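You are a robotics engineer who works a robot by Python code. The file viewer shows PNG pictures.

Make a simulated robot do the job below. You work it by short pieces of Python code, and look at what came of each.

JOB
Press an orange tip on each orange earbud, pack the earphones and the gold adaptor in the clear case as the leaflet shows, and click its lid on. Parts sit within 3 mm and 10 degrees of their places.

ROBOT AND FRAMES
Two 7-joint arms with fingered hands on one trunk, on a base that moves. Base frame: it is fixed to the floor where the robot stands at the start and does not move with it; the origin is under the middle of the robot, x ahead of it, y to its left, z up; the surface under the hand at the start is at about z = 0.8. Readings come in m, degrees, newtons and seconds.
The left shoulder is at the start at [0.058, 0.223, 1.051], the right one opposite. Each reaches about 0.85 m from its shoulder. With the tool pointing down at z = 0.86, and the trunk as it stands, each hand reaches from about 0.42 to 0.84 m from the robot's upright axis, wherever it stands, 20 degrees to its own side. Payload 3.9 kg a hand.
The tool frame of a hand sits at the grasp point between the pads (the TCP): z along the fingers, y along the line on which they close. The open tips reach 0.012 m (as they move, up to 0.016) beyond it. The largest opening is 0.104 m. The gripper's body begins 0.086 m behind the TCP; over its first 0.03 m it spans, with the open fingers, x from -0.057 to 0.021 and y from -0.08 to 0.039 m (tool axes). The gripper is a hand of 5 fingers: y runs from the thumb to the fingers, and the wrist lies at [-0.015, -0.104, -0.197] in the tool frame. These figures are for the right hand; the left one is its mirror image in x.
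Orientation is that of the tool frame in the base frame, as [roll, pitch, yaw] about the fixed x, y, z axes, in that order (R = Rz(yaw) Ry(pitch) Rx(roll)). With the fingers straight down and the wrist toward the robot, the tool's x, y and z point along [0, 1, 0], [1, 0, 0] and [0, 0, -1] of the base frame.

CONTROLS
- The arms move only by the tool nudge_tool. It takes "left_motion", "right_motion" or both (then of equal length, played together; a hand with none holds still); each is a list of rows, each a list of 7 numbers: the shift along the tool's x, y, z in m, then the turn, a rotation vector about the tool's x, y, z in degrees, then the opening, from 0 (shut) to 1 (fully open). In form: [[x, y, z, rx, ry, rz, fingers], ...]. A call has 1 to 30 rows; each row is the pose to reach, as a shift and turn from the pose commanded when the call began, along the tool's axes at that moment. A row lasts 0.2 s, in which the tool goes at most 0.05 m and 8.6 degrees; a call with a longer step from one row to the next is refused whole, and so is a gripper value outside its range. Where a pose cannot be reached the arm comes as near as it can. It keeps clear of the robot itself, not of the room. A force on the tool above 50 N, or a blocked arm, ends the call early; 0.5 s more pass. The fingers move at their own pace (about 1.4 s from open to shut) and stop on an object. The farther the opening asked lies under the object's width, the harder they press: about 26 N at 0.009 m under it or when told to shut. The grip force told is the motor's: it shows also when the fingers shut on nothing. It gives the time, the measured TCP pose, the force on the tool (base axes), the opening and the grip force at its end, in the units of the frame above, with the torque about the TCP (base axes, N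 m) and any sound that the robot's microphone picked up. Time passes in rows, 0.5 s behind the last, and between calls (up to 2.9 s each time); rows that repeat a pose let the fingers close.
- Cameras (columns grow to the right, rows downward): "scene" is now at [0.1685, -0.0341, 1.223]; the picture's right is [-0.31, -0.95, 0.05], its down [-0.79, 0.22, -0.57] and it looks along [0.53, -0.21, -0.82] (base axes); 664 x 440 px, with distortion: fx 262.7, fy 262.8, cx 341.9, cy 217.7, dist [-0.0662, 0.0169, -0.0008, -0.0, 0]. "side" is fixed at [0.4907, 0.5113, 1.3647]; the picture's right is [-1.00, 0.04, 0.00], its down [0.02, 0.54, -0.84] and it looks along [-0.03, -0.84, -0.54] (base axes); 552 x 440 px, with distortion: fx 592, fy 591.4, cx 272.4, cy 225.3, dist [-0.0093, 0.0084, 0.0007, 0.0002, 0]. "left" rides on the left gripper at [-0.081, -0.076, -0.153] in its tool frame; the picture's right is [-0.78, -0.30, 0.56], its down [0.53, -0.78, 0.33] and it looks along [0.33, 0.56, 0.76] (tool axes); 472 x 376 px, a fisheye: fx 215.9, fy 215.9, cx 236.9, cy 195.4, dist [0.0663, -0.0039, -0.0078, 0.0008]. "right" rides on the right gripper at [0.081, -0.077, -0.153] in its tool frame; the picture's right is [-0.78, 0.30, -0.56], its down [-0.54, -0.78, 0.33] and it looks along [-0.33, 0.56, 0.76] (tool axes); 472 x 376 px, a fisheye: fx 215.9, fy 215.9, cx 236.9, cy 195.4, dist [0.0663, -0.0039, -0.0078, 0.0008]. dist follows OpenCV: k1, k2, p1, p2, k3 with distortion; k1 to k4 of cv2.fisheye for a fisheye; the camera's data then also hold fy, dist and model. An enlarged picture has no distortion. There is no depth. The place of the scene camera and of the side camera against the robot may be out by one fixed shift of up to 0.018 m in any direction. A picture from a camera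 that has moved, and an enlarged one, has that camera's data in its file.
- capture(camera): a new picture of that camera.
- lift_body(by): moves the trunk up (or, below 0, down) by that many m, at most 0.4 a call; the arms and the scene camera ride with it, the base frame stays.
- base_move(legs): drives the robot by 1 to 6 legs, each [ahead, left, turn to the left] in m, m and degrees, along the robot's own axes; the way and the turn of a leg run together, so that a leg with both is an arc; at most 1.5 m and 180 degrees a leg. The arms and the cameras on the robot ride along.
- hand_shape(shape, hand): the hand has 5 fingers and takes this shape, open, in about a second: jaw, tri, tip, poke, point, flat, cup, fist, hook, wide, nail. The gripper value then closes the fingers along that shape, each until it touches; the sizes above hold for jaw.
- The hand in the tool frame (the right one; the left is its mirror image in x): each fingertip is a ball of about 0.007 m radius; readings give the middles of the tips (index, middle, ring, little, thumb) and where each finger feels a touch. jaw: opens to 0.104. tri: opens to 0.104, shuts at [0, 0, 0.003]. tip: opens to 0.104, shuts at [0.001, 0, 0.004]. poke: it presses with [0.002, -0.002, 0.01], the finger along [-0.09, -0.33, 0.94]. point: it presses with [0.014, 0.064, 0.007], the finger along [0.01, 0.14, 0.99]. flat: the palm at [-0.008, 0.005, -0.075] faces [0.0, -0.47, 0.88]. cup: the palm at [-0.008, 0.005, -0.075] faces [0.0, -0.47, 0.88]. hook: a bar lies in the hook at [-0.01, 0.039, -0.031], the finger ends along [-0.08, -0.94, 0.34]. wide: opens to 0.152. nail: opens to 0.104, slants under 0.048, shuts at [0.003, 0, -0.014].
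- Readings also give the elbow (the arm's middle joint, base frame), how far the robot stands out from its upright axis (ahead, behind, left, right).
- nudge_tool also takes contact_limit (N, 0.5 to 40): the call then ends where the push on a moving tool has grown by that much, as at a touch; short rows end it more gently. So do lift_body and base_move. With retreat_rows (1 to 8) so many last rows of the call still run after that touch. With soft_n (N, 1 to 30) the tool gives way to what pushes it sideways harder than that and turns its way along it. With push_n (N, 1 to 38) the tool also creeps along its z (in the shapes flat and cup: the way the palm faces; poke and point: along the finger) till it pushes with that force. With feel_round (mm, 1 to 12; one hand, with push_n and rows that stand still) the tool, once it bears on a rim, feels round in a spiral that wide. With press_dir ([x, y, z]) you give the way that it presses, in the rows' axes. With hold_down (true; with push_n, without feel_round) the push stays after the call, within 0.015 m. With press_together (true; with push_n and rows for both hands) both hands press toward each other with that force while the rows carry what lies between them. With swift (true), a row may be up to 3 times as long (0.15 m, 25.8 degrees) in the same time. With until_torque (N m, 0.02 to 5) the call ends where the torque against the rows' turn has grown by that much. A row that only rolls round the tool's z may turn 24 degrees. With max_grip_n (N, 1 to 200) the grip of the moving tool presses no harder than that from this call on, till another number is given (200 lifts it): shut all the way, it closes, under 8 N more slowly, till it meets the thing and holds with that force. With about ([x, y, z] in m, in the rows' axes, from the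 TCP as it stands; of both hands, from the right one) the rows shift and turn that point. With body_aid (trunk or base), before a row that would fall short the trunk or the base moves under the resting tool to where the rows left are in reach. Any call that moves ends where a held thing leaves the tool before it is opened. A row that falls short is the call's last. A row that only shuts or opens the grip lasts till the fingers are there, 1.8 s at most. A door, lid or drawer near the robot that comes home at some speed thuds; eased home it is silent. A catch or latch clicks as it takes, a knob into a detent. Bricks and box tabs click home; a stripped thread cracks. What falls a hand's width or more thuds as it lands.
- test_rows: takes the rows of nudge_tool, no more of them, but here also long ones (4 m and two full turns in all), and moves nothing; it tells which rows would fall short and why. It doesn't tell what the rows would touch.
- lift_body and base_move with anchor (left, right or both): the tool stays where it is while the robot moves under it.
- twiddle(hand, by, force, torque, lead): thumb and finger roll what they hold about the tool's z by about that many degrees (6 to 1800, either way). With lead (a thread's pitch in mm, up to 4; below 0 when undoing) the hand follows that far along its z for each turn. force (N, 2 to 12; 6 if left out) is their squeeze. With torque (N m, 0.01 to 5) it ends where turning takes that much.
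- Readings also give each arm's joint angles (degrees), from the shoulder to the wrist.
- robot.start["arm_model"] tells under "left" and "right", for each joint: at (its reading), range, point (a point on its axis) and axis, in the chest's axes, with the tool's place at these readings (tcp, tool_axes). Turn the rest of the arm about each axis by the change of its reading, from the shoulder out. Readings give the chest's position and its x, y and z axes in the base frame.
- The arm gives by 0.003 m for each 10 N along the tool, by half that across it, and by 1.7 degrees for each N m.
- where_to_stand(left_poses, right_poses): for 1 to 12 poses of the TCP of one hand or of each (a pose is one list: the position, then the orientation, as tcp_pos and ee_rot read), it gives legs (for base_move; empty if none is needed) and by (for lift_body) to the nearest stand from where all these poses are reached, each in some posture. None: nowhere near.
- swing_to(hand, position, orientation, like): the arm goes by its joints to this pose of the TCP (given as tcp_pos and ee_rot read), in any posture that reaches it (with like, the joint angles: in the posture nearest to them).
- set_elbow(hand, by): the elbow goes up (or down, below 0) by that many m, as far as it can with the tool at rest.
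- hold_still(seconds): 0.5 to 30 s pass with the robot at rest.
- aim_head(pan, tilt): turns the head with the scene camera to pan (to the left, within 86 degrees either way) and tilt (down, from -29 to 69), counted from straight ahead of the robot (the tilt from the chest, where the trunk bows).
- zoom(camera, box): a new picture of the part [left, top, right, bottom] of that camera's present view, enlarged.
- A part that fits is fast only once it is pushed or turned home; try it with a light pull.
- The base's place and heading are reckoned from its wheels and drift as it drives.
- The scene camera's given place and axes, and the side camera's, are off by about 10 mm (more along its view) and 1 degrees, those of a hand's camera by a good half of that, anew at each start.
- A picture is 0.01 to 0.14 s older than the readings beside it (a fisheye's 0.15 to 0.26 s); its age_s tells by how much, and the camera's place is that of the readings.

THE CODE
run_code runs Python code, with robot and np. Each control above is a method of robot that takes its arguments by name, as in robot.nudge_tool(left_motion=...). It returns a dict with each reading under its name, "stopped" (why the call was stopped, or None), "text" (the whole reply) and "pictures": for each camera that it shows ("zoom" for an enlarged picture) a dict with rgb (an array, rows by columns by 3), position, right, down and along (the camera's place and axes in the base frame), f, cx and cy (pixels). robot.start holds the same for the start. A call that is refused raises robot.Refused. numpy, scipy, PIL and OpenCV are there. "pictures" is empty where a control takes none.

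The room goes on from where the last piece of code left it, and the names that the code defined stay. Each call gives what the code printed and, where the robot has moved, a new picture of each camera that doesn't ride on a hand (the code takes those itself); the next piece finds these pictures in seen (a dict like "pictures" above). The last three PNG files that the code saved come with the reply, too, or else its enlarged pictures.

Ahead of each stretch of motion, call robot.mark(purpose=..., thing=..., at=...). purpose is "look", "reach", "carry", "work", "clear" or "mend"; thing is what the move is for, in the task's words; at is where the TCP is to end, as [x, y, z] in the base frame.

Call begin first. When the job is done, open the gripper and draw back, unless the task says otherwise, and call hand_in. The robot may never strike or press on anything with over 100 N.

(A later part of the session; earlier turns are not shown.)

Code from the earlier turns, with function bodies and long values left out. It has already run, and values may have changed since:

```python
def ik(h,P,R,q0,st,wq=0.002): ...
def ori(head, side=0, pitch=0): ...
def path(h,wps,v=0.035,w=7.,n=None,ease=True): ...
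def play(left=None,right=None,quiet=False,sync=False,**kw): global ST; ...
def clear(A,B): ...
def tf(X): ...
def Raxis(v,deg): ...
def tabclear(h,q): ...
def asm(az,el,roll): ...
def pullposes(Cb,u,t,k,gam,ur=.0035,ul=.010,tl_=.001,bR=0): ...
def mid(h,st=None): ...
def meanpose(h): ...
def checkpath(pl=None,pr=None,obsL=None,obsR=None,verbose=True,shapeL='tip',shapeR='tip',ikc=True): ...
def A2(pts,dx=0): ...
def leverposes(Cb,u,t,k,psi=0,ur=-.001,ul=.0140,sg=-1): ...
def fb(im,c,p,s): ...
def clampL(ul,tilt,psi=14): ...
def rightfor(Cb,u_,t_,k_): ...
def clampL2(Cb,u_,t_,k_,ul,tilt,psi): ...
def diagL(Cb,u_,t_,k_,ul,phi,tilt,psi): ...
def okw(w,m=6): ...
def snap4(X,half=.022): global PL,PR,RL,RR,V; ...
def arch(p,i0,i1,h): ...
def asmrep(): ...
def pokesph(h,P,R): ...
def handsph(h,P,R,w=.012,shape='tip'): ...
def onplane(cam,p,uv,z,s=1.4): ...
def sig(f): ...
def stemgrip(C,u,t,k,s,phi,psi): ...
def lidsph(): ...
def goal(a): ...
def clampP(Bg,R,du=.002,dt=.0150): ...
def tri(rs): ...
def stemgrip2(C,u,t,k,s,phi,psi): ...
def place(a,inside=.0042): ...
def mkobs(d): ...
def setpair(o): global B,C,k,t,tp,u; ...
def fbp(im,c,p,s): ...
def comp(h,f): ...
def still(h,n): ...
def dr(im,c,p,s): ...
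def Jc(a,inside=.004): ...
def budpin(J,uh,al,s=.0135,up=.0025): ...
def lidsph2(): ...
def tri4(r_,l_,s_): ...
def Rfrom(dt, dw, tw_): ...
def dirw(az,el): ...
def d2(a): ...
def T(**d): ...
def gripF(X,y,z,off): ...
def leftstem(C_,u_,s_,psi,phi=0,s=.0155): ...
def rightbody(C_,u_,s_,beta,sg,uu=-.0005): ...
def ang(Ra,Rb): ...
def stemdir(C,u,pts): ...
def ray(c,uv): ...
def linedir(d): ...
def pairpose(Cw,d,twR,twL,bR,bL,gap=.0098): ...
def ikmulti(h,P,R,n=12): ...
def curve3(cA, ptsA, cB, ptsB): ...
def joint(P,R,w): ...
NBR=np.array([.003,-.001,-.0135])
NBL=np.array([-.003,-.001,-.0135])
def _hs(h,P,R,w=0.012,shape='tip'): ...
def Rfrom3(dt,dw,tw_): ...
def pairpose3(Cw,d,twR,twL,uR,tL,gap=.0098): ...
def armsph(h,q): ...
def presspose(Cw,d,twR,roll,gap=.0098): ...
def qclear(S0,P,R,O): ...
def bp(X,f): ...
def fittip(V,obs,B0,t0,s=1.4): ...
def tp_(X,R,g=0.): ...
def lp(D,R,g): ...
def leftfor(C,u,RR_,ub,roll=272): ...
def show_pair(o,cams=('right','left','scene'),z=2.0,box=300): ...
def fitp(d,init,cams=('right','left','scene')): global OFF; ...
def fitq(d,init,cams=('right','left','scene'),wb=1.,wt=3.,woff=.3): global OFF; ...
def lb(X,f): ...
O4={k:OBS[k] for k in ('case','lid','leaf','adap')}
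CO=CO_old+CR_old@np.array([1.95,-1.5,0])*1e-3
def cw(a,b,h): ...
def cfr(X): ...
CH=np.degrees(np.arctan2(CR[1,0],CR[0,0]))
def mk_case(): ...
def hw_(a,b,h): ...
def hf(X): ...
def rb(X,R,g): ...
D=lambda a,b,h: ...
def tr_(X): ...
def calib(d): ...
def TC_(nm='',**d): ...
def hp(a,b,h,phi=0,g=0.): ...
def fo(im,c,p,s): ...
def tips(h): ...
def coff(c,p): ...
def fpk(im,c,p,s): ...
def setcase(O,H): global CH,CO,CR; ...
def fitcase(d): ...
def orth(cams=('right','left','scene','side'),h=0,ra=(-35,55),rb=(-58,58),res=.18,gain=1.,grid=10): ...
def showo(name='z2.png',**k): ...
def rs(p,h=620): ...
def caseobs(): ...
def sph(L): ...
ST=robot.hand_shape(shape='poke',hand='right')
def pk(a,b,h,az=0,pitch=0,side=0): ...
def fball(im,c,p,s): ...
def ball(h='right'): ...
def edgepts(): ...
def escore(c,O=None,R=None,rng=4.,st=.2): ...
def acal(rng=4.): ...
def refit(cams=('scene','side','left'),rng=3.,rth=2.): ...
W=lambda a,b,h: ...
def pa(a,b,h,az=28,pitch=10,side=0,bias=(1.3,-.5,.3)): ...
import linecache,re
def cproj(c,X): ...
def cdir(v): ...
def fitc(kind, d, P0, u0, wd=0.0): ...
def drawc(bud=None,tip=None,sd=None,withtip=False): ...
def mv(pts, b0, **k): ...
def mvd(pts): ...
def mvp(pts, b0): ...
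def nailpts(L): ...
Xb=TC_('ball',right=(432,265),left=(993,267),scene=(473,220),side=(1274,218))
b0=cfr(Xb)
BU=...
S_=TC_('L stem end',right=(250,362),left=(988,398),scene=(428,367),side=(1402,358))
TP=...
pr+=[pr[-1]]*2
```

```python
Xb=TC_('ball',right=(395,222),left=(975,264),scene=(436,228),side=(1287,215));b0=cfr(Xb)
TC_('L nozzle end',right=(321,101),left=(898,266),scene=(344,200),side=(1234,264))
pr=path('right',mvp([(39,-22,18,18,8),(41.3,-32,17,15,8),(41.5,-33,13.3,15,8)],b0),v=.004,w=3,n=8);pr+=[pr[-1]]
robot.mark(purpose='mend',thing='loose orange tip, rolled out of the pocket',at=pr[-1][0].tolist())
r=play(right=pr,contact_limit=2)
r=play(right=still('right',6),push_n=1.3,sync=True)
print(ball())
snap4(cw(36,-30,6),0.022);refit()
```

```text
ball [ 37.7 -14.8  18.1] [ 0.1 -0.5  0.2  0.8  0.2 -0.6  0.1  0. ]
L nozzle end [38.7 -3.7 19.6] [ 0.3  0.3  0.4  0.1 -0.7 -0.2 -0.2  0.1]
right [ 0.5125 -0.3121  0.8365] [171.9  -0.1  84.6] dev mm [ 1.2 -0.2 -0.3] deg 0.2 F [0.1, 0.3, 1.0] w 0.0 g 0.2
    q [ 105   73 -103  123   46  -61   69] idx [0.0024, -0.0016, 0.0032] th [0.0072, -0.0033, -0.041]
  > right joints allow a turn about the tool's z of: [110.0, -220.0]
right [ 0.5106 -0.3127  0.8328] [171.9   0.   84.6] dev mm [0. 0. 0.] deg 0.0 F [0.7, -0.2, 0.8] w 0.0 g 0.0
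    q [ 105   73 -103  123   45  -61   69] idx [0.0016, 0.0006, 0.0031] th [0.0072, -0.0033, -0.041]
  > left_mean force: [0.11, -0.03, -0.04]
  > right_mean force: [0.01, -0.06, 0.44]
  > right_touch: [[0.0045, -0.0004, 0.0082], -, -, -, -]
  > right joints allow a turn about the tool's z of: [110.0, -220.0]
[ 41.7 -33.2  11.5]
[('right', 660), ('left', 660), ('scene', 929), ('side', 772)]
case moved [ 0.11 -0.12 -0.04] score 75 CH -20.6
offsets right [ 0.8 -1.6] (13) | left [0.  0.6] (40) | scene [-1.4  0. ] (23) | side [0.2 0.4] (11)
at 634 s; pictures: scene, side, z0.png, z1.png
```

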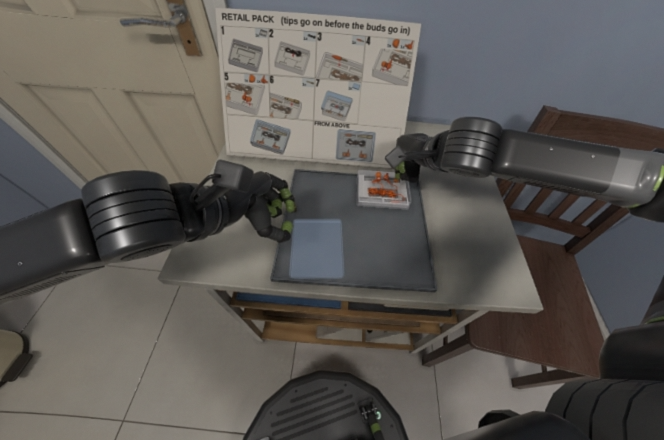

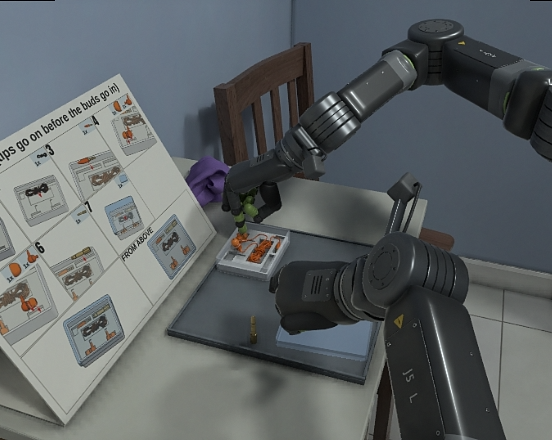

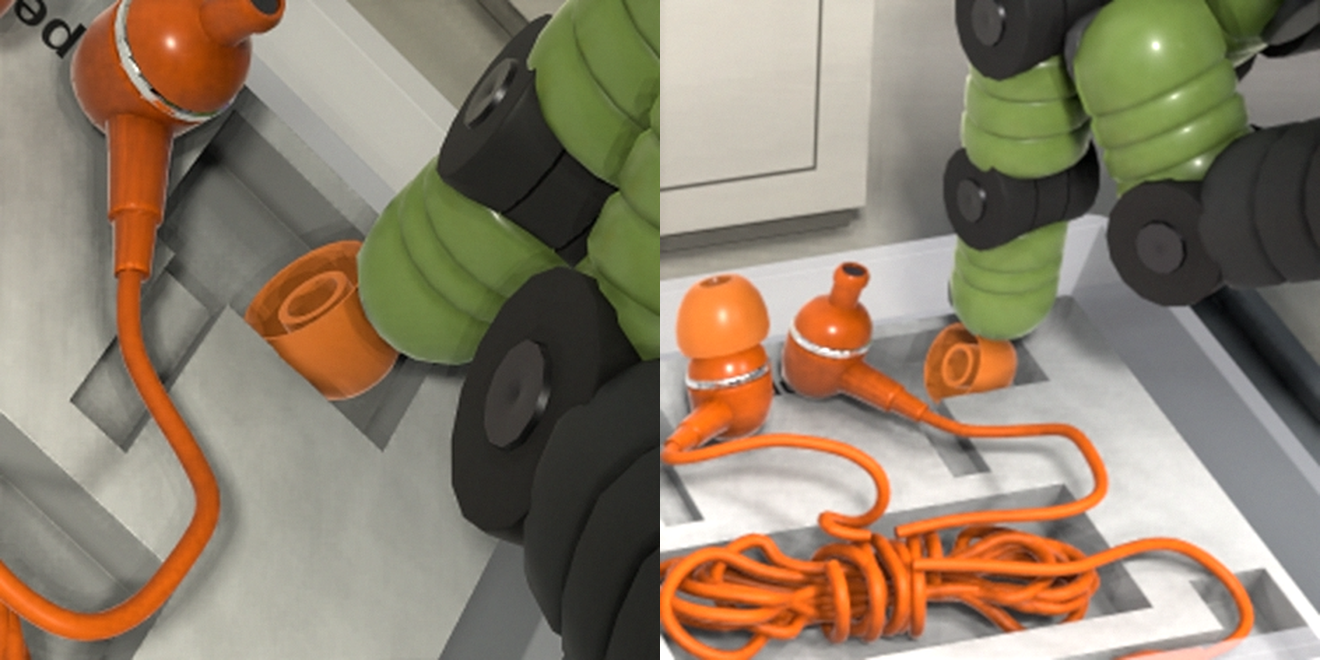

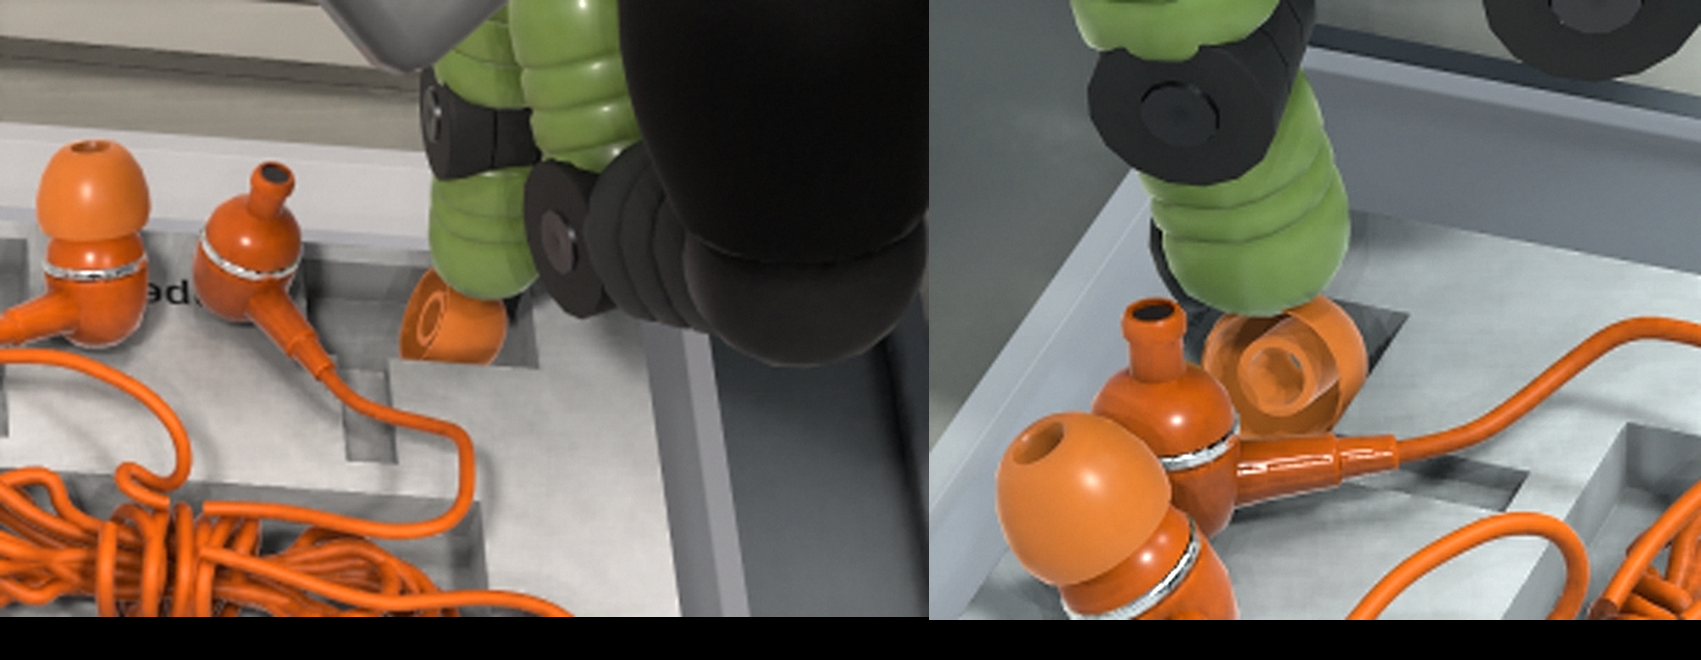

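```python
pr=path('right',mvd([(0,2.2,.2),(-1.6,2.4,1.0),(-4,2.5,2.7),(-6.6,2.5,4.0),(-9.2,2.5,4.8)]),v=.001,n=15,ease=False);pr+=[pr[-1]]*2
r=play(right=pr,push_n=1.3,sync=True)
print(ball())
snap4(cw(34,-30,6),0.022);refit(rng=6,rth=4)
```

```text
right [ 0.5028 -0.307   0.8354] [171.9  -0.1  84.6] dev mm [0. 0. 0.] deg 0.0 F [0.7, 0.5, 0.9] w 0.0 g 0.0
    q [ 105   74 -102  126   44  -62   70] idx [0.003, -0.0024, 0.0022] th [0.0062, -0.0045, -0.0411]
  > left_mean force: [-0.13, 0.09, 0.13]
  > right_mean force: [0.81, -0.21, 0.68]
  > right_touch: [[0.0051, 0.0022, 0.0112], -, -, -, -]
  > right joints allow a turn about the tool's z of: [110.0, -220.0]
[ 30.4 -31.7  13.1]
[('right', 660), ('left', 660), ('scene', 929), ('side', 772)]
case moved [-5.02  0.27 -1.97] score 54 CH -22.6
offsets right [ 0.6 -0.2] (11) | left [-0.6  0.2] (32) | scene [-1.   0.2] (22) | side [0.4 0.4] (9)
at 638 s; pictures: scene, side, z0.png, z1.png
```

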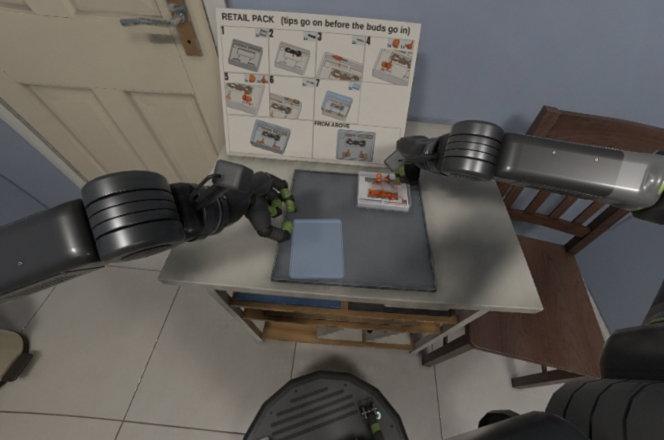

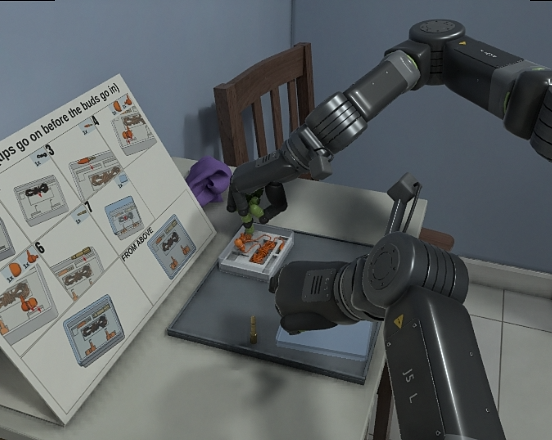

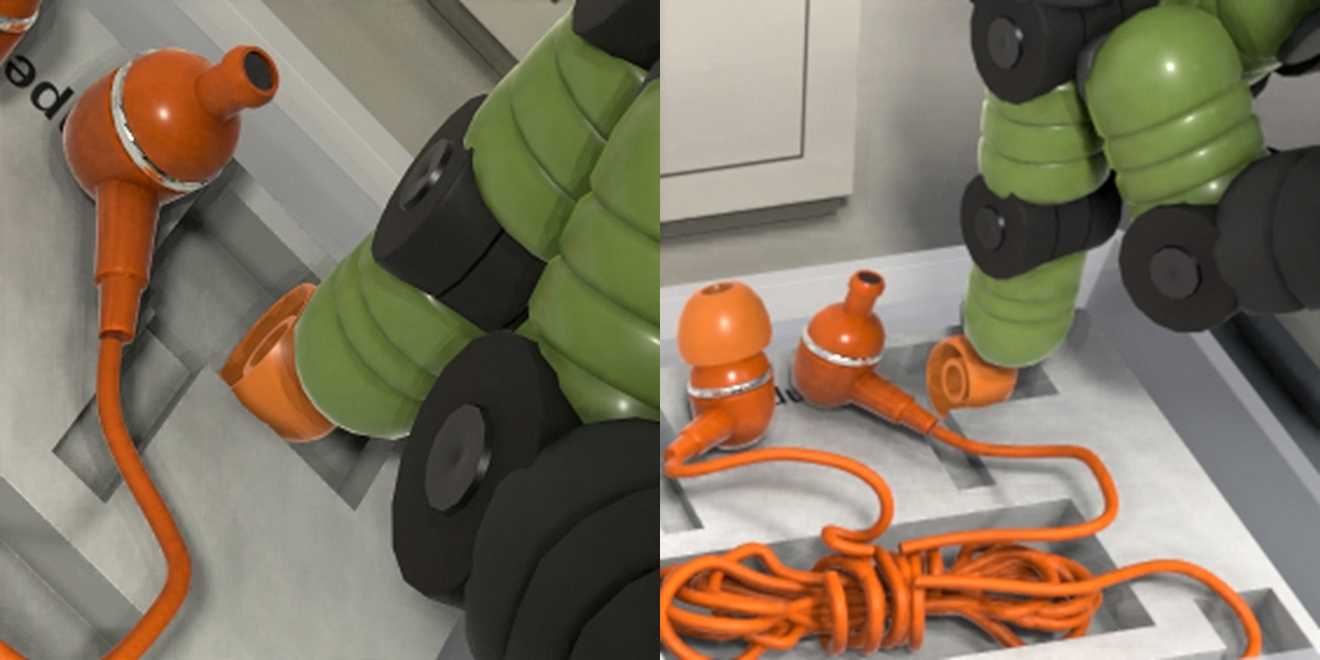

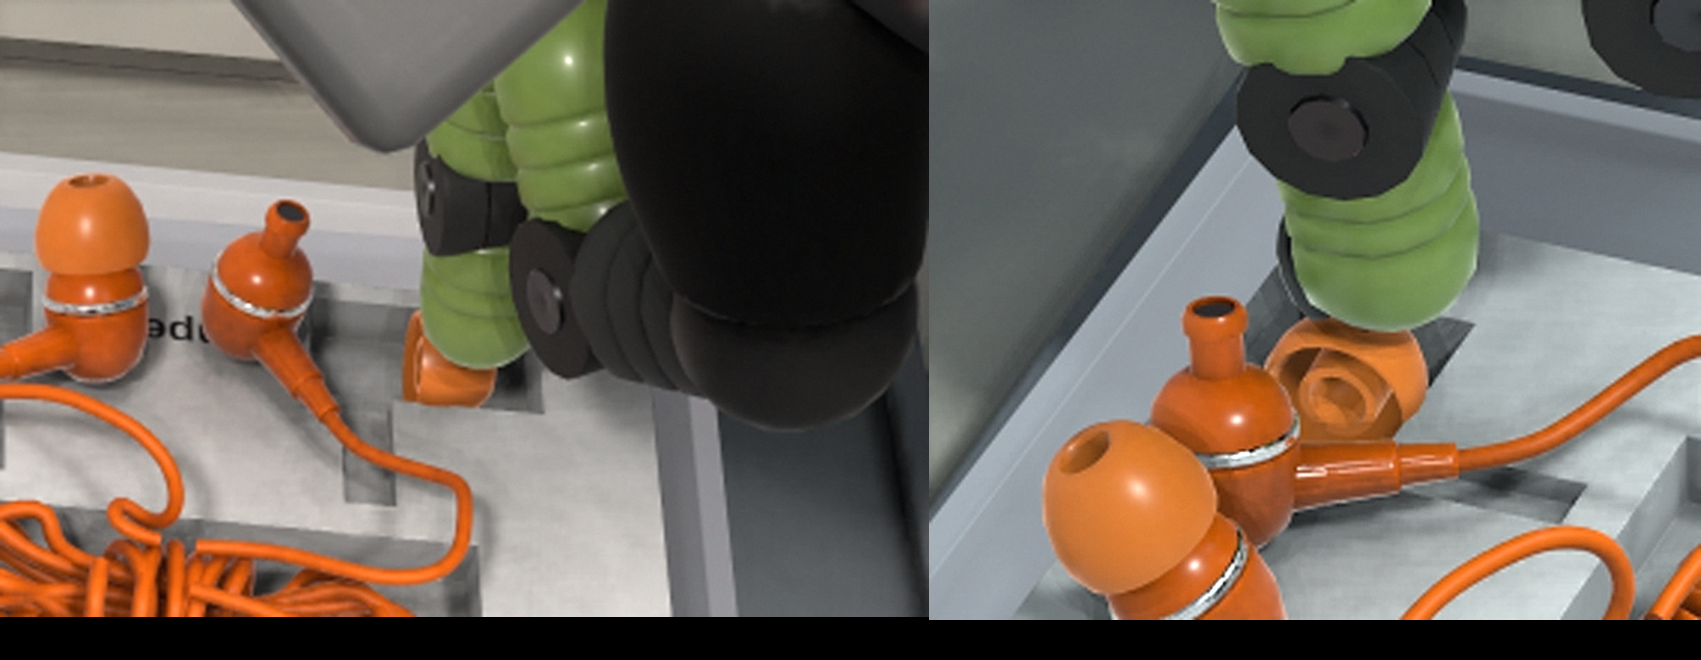

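```python
Xb=TC_('ball',right=(378,358),left=(1019,311),scene=(481,305),side=(1386,238));b0=cfr(Xb)
TP=fitc('tip',{'right':{'sil':[(220,376),(290,440),(320,437)],'basering':[(228,381),(255,370),(280,343),(240,342),(275,305),(305,284)]},
 'left':{'sil':[(1015,378),(1008,398),(927,375),(935,345),(955,336)],'basering':[(970,385),(965,352)]},
 'scene':{'sil':[(495,380),(485,400),(404,375),(406,335),(418,310)]},
 'side':{'sil':[(1427,380),(1420,345),(1265,370),(1280,335),(1310,320),(1412,420)],'basering':[(1398,405),(1380,370),(1340,350),(1300,349),(1275,365)]}},(38,-28,1),(0,-1,0))
print('dome centre',cfr(TP[0]+TP[1]*.0027))
pr=path('right',mvd([(-.7,0,.7),(-1.6,0,1.4),(-3.5,0,2.3),(-5.6,0,2.7)]),v=.0005,n=12,ease=False);pr+=[pr[-1]]*2
r=play(right=pr,contact_limit=4)
print(ball())
snap4(cw(34,-30,6),0.022);refit(rng=6,rth=4)
```

```text
ball [ 35.5 -31.1  13. ] [ 0.4 -0.8  0.2  0.8  0.2 -0.2  0.2  0. ]
tip [ 38.3 -26.4   0. ] [ 0.036 -0.998  0.05 ] rms 1.65
dome centre [ 38.4 -29.1   0.2]
right [ 0.4981 -0.3047  0.8384] [171.9   0.   84.6] dev mm [0.5 0.1 0.3] deg 0.1 F [0.0, -0.2, -0.2] w 0.0 g 0.1
    q [ 105   74 -102  127   45  -63   71] idx [0.0029, -0.0011, 0.0034] th [0.0064, -0.0029, -0.0412]
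  > left_mean force: [0.28, -0.07, -0.21]
  > right_mean force: [-0.25, -0.53, 0.07]
  > right joints allow a turn about the tool's z of: [110.0, -220.0]
[ 30.3 -31.   15.8]
[('right', 660), ('left', 660), ('scene', 929), ('side', 772)]
case moved [-0.36 -0.2   0.16] score 74 CH -22.4
offsets right [0.6 0. ] (12) | left [0.  0.8] (40) | scene [-1.2  0. ] (21) | side [0.2 0.4] (12)
at 641 s; pictures: scene, side, z0.png, z1.png
```

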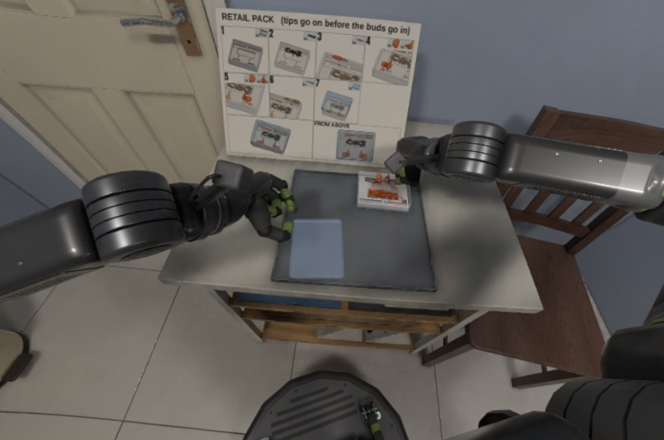

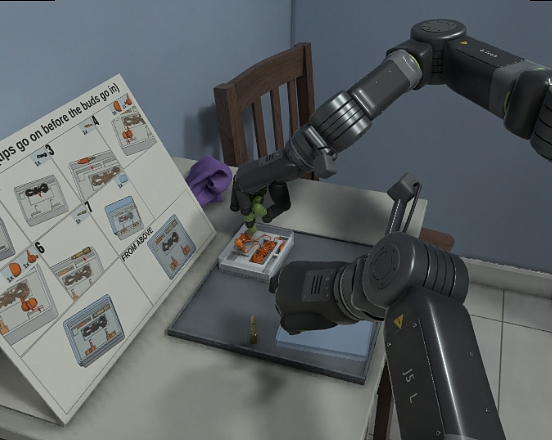

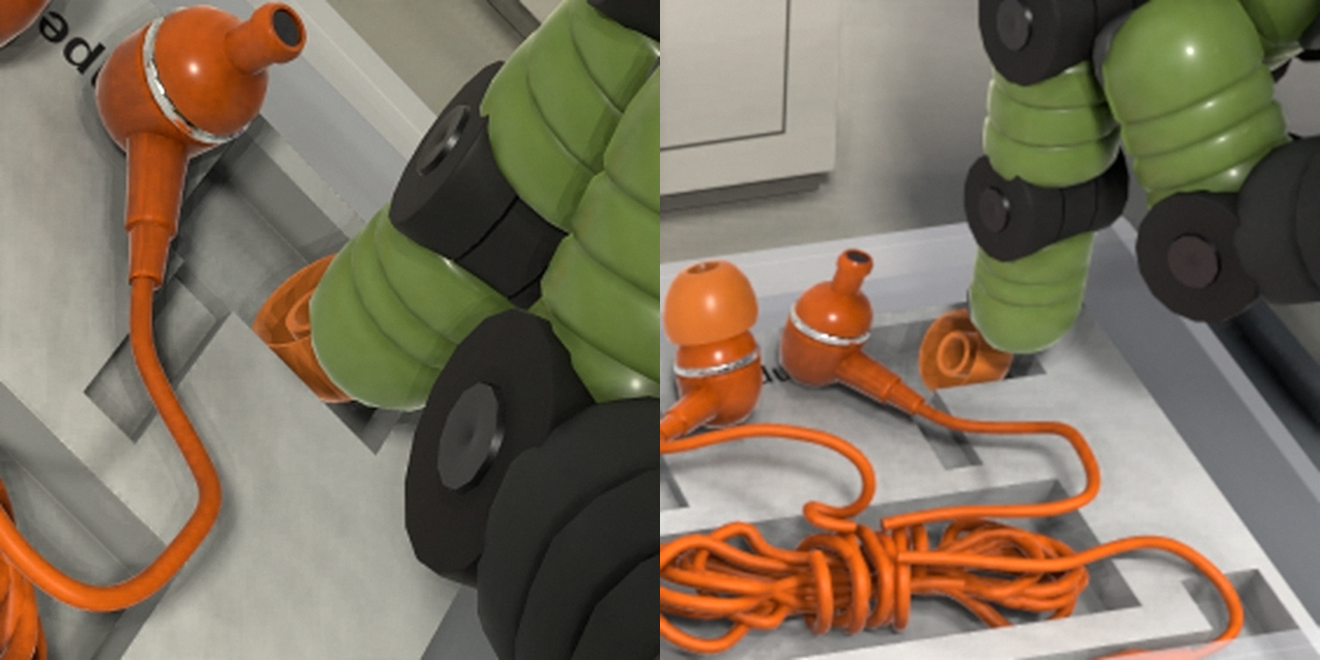

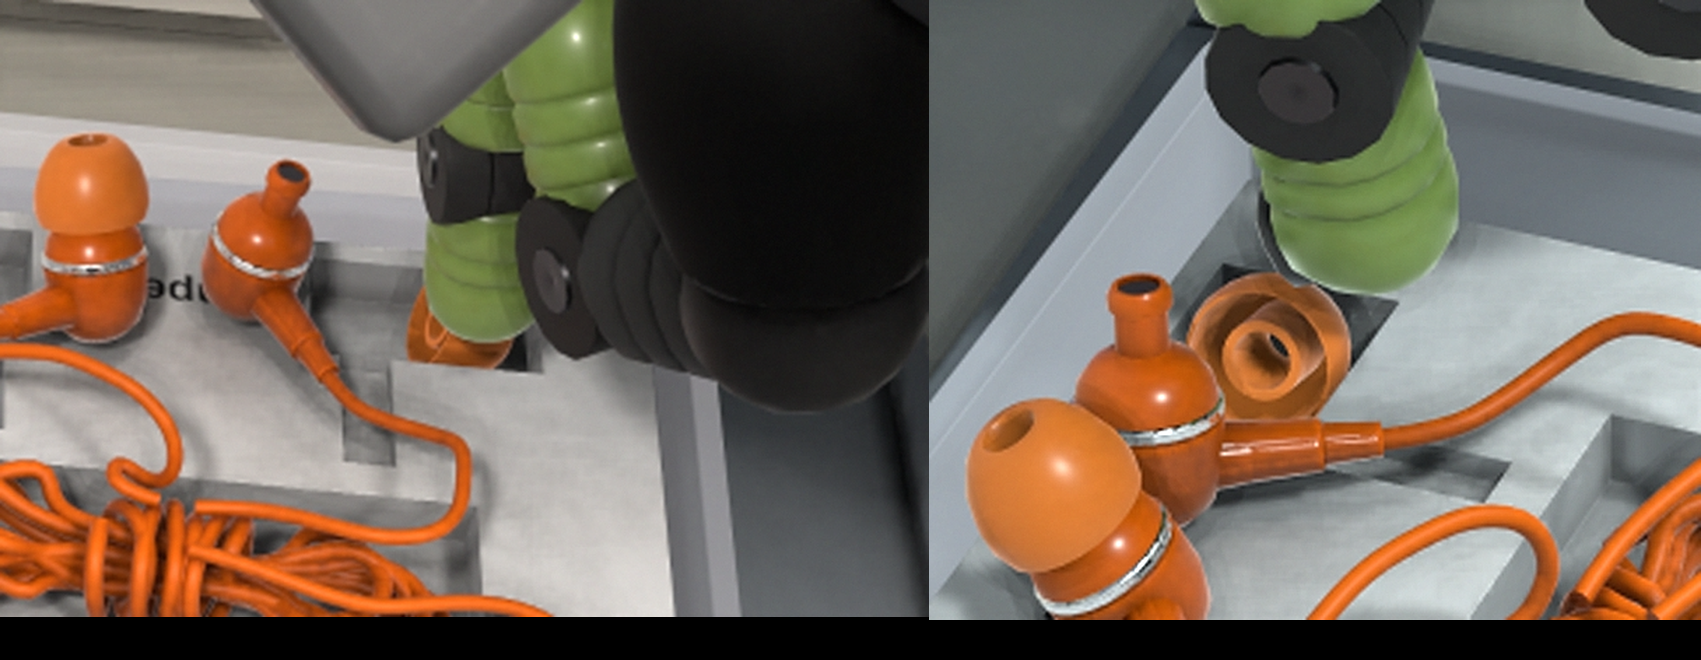

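```python
Xb=TC_('ball',right=(392,330),left=(1028,297),scene=(484,280),side=(1366,200));b0=cfr(Xb)
TP=fitc('tip',{'right':{'sil':[(254,330),(325,400),(350,403)],'basering':[(265,342),(295,345),(265,305),(295,275),(330,256)]},
 'left':{'sil':[(1011,360),(1002,378)],'basering':[(919,360),(925,335),(945,315),(965,310),(926,382),(978,345),(975,370)]},
 'scene':{'sil':[(510,345),(500,365)],'basering':[(407,345),(412,315),(423,290),(415,362)]},
 'side':{'sil':[(1350,350),(1342,310),(1315,283)],'basering':[(1186,345),(1200,303),(1235,279),(1275,280),(1315,305),(1330,350),(1320,395)]}},(39,-28,1),(0,-1,-.4))
D0=cfr(TP[0]+TP[1]*.0027);print('dome centre',D0)
BL=sph([(39,-9.5,6.8,6),(39.5,-11,17,2.5),(30,-15,6,2.3)]);BR=sph([(33,12,7,6),(37,13,16,6.3)])
pr=path('right',[pk(36,-30,17,15,15),pk(39,-29.5,13,15,19)]+[pk(39,-29.5,13,az,19) for az in (45,75,105)],v=.004,w=7)
checkpath(None,pr,None,dict(O4,bl=BL,br=BR),shapeR='poke')
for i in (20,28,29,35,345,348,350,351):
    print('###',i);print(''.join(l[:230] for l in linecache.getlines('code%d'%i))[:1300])
```

```text
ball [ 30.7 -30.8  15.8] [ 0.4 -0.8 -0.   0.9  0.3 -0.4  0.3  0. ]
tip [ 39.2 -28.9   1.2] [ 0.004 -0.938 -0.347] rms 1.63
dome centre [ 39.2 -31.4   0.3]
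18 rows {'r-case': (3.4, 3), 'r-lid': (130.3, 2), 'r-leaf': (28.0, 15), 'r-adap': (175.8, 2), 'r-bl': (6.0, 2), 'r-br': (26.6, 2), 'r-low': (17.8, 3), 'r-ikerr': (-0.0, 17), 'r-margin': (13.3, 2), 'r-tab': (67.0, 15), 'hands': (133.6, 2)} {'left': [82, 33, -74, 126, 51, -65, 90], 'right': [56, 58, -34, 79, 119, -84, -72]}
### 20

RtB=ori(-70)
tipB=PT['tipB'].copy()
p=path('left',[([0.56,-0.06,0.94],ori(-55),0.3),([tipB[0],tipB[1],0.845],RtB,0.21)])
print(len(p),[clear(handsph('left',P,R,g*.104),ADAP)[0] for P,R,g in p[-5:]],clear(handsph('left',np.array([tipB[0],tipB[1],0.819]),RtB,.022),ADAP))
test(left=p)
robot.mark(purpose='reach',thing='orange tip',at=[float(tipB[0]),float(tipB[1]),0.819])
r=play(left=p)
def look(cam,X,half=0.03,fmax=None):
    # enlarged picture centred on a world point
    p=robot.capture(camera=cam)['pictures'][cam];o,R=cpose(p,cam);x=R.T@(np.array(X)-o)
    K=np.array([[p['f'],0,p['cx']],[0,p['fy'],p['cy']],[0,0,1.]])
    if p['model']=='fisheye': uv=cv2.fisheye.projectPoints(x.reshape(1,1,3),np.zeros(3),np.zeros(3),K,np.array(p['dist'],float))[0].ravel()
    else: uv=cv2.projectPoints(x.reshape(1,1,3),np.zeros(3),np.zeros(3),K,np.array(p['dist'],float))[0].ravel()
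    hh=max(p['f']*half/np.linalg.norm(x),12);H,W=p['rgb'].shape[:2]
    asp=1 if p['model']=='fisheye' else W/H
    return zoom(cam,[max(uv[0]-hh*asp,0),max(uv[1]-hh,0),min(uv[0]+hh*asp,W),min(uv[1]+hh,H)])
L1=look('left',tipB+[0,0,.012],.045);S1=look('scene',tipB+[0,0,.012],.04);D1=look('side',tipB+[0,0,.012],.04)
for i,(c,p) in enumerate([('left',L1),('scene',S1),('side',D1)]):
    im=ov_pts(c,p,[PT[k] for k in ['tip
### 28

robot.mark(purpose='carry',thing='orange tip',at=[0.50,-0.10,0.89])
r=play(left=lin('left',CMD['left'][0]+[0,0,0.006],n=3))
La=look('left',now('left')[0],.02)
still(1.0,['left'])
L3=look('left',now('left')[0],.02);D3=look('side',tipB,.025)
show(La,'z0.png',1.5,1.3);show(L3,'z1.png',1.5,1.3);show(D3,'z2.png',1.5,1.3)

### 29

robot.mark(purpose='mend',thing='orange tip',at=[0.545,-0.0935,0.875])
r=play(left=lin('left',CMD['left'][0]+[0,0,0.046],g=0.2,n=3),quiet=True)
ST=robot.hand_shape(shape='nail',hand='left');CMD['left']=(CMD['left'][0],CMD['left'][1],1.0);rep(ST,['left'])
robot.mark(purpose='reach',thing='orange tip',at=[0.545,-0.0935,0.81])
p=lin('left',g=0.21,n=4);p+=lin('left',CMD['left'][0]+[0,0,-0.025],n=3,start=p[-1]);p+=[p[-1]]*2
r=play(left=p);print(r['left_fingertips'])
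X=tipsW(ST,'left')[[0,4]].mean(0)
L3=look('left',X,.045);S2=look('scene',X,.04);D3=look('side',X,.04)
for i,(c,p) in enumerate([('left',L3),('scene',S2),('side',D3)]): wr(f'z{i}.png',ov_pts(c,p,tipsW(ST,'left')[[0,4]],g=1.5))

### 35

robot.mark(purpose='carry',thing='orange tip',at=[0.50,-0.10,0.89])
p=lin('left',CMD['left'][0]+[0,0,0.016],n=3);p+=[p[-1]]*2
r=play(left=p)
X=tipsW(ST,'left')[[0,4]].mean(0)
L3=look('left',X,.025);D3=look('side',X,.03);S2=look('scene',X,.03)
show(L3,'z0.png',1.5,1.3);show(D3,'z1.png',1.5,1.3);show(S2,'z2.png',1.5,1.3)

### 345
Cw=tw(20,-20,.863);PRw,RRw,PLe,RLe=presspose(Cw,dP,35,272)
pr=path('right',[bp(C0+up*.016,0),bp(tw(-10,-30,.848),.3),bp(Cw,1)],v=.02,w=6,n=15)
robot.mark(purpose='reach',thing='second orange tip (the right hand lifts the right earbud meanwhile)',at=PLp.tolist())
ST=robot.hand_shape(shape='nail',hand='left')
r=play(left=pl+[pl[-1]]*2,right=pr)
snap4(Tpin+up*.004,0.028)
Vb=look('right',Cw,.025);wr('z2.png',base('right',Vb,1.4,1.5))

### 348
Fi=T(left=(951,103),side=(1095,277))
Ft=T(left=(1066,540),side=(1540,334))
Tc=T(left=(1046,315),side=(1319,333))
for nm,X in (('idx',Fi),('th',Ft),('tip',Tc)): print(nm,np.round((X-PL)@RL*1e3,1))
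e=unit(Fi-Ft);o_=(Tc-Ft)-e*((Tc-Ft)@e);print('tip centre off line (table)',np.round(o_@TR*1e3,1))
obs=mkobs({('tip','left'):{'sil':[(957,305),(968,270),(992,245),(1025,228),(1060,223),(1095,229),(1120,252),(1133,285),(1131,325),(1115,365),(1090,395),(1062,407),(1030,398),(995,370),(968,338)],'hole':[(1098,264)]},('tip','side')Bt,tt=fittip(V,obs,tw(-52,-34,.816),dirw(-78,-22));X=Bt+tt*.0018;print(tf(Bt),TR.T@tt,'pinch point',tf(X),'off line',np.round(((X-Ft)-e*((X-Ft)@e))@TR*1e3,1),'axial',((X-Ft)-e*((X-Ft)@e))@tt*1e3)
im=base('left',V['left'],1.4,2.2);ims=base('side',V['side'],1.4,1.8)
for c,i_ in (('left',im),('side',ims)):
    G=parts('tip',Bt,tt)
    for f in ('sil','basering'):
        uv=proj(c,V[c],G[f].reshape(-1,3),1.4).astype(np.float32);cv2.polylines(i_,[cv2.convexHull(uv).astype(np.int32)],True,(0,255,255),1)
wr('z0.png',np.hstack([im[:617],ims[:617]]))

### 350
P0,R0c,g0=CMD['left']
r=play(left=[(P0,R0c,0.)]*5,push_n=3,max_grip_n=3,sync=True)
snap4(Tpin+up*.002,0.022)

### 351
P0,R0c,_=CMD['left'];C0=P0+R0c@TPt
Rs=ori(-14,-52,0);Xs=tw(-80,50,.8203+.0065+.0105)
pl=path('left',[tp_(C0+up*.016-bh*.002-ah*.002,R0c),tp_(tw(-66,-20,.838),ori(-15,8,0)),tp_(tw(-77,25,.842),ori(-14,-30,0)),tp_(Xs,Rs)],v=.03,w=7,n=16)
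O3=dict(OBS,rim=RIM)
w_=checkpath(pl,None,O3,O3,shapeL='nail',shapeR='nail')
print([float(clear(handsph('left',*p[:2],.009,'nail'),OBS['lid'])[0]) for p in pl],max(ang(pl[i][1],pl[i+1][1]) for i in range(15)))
at 641 s; pictures: none, as the robot has not moved
```

```python
print(NBL,NBR,[ (np.round(j['range'])) for j in robot.start['arm_model']['left']['joints']] if 'joints' in robot.start['arm_model']['left'] else robot.start['arm_model']['left'].keys())
def ln(a,b,h,az=-90,side=0,pitch=0,g=.2):
    R=ori(CH+az,side,pitch);return (cw(a,b,h)-R@NBL,R,g)
q0=np.array(ST['left_joint angles'])
for az in (-90,-75,-60):
  for side in (0,10):
    for (a,b,h) in ((39,-10,7),(40,-21,15)):
        P,R,g=ln(a,b,h,az,side)
        q,e1,e2,m=ik('left',P,R,q0,ST);S=handsph('left',P,R,.012,'nail')
        print(az,side,(a,b,h),q.round().astype(int),round(e1,1),round(e2,1),round(m,1),'tab',tabclear('left',q),{k:clear(S,o)[0] for k,o in O4.items()})
```

```text
[-0.003  -0.001  -0.0135] [ 0.003  -0.001  -0.0135] dict_keys(['at', 'range', 'point', 'axis', 'slides', 'tcp', 'tool_axes'])
-90 0 (39, -10, 7) [ 95 -23 -90  33 118 -61 -64] 22.8 6.9 0.0 tab 159 {'case': np.float64(-0.5), 'lid': np.float64(123.9), 'leaf': np.float64(19.8), 'adap': np.float64(137.4)}
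-90 0 (40, -21, 15) [ 95 -23 -90  34 118 -60 -63] 25.8 7.7 0.0 tab 165 {'case': np.float64(2.0), 'lid': np.float64(130.7), 'leaf': np.float64(23.7), 'adap': np.float64(150.7)}
-90 10 (39, -10, 7) [ 95 -23 -90  35 114 -57 -66] 10.2 3.0 0.0 tab 160 {'case': np.float64(0.9), 'lid': np.float64(115.7), 'leaf': np.float64(27.8), 'adap': np.float64(125.3)}
-90 10 (40, -21, 15) [ 95 -23 -90  37 113 -56 -64] 13.5 3.9 0.0 tab 166 {'case': np.float64(2.3), 'lid': np.float64(124.5), 'leaf': np.float64(32.1), 'adap': np.float64(138.7)}
-75 0 (39, -10, 7) [ 95 -23 -90  35 112 -56 -47] 11.8 3.5 0.0 tab 160 {'case': np.float64(-2.2), 'lid': np.float64(115.9), 'leaf': np.float64(15.1), 'adap': np.float64(146.7)}
-75 0 (40, -21, 15) [ 95 -23 -90  37 111 -55 -45] 15.0 4.4 0.0 tab 166 {'case': np.float64(0.6), 'lid': np.float64(123.0), 'leaf': np.float64(17.4), 'adap': np.float64(158.8)}
-75 10 (39, -10, 7) [ 95 -23 -90  39 103 -53 -45] 1.6 0.4 0.0 tab 163 {'case': np.float64(-1.3), 'lid': np.float64(114.3), 'leaf': np.float64(23.4), 'adap': np.float64(140.3)}
-75 10 (40, -21, 15) [ 95 -23 -90  41 102 -51 -43] 5.1 1.4 0.0 tab 167 {'case': np.float64(0.7), 'lid': np.float64(122.0), 'leaf': np.float64(26.2), 'adap': np.float64(152.9)}
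-60 0 (39, -10, 7) [ 95 -23 -90  38 101 -53 -27] 2.6 0.8 0.0 tab 162 {'case': np.float64(-6.8), 'lid': np.float64(109.4), 'leaf': np.float64(12.8), 'adap': np.float64(139.7)}
-60 0 (40, -21, 15) [ 95 -23 -90  40 100 -52 -24] 6.1 1.7 0.0 tab 167 {'case': np.float64(-1.9), 'lid': np.float64(117.1), 'leaf': np.float64(15.7), 'adap': np.float64(152.3)}
-60 10 (39, -10, 7) [ 93 -21 -87  47  83 -51 -18] 0.0 0.0 1.9 tab 156 {'case': np.float64(-6.5), 'lid': np.float64(108.5), 'leaf': np.float64(20.0), 'adap': np.float64(141.6)}
-60 10 (40, -21, 15) [ 95 -23 -90  45  87 -50 -18] 0.4 0.1 0.0 tab 168 {'case': np.float64(-1.9), 'lid': np.float64(116.5), 'leaf': np.float64(24.6), 'adap': np.float64(154.8)}
at 641 s; pictures: none, as the robot has not moved
```

```python
import inspect, linecache
snap4(cw(35,-12,5),.036)
print(ball())
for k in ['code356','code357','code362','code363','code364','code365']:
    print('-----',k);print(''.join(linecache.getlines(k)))
```

```text
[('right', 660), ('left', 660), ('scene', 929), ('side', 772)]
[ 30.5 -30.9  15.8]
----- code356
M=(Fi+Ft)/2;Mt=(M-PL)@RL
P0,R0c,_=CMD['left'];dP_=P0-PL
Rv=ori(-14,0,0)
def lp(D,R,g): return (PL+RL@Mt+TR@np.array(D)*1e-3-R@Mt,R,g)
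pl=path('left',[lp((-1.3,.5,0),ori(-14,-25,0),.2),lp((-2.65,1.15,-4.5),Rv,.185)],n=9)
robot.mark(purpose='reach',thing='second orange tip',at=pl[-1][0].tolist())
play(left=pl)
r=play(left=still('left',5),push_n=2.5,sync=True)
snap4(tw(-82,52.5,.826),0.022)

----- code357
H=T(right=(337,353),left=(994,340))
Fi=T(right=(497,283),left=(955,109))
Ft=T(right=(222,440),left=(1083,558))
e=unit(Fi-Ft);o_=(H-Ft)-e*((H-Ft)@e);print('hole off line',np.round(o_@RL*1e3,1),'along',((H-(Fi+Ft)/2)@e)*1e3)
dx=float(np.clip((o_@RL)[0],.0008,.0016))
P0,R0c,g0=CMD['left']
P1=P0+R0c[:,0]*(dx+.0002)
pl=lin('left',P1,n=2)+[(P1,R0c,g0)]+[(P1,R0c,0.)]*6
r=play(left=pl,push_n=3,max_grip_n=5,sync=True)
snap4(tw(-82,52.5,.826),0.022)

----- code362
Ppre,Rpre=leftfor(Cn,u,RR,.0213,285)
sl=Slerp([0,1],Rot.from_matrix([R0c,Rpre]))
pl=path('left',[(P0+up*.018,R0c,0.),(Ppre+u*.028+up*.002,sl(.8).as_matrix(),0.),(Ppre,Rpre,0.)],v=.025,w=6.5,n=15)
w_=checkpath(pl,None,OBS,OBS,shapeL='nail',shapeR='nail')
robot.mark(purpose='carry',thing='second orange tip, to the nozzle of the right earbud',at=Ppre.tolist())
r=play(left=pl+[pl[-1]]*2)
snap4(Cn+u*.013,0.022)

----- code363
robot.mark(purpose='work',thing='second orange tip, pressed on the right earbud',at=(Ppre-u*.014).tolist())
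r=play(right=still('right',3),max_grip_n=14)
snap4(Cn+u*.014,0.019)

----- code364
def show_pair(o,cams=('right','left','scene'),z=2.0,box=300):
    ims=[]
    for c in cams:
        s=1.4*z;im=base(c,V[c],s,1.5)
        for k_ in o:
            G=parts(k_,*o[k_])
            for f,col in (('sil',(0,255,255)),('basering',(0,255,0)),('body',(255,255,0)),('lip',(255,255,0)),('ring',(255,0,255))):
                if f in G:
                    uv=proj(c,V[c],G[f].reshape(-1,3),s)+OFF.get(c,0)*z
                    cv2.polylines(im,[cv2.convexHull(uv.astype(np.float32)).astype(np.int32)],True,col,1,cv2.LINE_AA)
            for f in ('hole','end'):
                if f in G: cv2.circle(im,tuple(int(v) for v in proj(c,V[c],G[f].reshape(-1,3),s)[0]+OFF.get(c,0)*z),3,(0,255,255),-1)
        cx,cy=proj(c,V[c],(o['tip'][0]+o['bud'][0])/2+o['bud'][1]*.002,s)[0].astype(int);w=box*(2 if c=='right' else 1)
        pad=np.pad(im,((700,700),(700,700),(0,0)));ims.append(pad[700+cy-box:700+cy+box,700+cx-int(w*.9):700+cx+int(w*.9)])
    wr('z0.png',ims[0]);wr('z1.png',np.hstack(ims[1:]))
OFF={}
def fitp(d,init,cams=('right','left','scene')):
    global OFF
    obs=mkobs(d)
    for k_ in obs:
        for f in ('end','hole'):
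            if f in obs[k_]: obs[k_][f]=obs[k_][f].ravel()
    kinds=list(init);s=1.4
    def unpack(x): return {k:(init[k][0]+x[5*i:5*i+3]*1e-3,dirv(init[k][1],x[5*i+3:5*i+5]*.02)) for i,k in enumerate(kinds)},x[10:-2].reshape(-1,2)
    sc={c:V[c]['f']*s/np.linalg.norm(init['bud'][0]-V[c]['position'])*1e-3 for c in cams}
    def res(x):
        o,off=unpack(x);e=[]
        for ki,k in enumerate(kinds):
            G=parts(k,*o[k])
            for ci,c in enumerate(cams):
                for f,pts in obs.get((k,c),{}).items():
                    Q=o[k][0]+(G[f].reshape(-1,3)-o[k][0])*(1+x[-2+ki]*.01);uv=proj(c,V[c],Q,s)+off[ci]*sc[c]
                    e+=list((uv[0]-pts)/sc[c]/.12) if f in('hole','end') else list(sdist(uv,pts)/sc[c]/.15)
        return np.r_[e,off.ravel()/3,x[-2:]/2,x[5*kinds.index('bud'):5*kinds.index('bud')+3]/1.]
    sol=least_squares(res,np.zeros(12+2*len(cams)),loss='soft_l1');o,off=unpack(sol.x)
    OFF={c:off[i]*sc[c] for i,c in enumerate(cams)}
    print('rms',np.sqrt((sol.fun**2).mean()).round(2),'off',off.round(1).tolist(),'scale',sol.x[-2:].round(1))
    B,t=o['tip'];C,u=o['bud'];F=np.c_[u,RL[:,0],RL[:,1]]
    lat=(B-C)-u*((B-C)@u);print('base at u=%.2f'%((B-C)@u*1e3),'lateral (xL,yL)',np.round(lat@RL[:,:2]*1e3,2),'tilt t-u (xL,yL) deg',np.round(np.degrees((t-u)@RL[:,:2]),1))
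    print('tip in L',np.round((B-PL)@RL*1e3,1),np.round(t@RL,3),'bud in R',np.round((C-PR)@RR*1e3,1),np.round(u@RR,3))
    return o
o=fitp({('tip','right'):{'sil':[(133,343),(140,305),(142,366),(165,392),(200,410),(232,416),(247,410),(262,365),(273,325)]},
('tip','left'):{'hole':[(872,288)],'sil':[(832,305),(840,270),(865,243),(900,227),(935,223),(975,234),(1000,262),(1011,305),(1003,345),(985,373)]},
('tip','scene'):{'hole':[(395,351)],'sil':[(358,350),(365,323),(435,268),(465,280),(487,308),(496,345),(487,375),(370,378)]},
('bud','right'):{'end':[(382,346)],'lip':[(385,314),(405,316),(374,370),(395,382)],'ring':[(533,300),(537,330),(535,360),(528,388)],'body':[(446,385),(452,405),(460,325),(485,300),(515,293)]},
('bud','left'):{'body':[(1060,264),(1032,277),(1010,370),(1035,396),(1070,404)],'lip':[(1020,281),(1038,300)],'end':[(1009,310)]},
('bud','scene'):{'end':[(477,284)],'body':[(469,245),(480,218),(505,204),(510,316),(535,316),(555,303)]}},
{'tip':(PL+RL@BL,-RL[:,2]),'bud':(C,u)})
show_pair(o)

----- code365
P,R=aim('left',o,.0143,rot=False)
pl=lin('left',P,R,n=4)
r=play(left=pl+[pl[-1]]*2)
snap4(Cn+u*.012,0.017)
at 641 s; pictures: z0.png, z1.png
```

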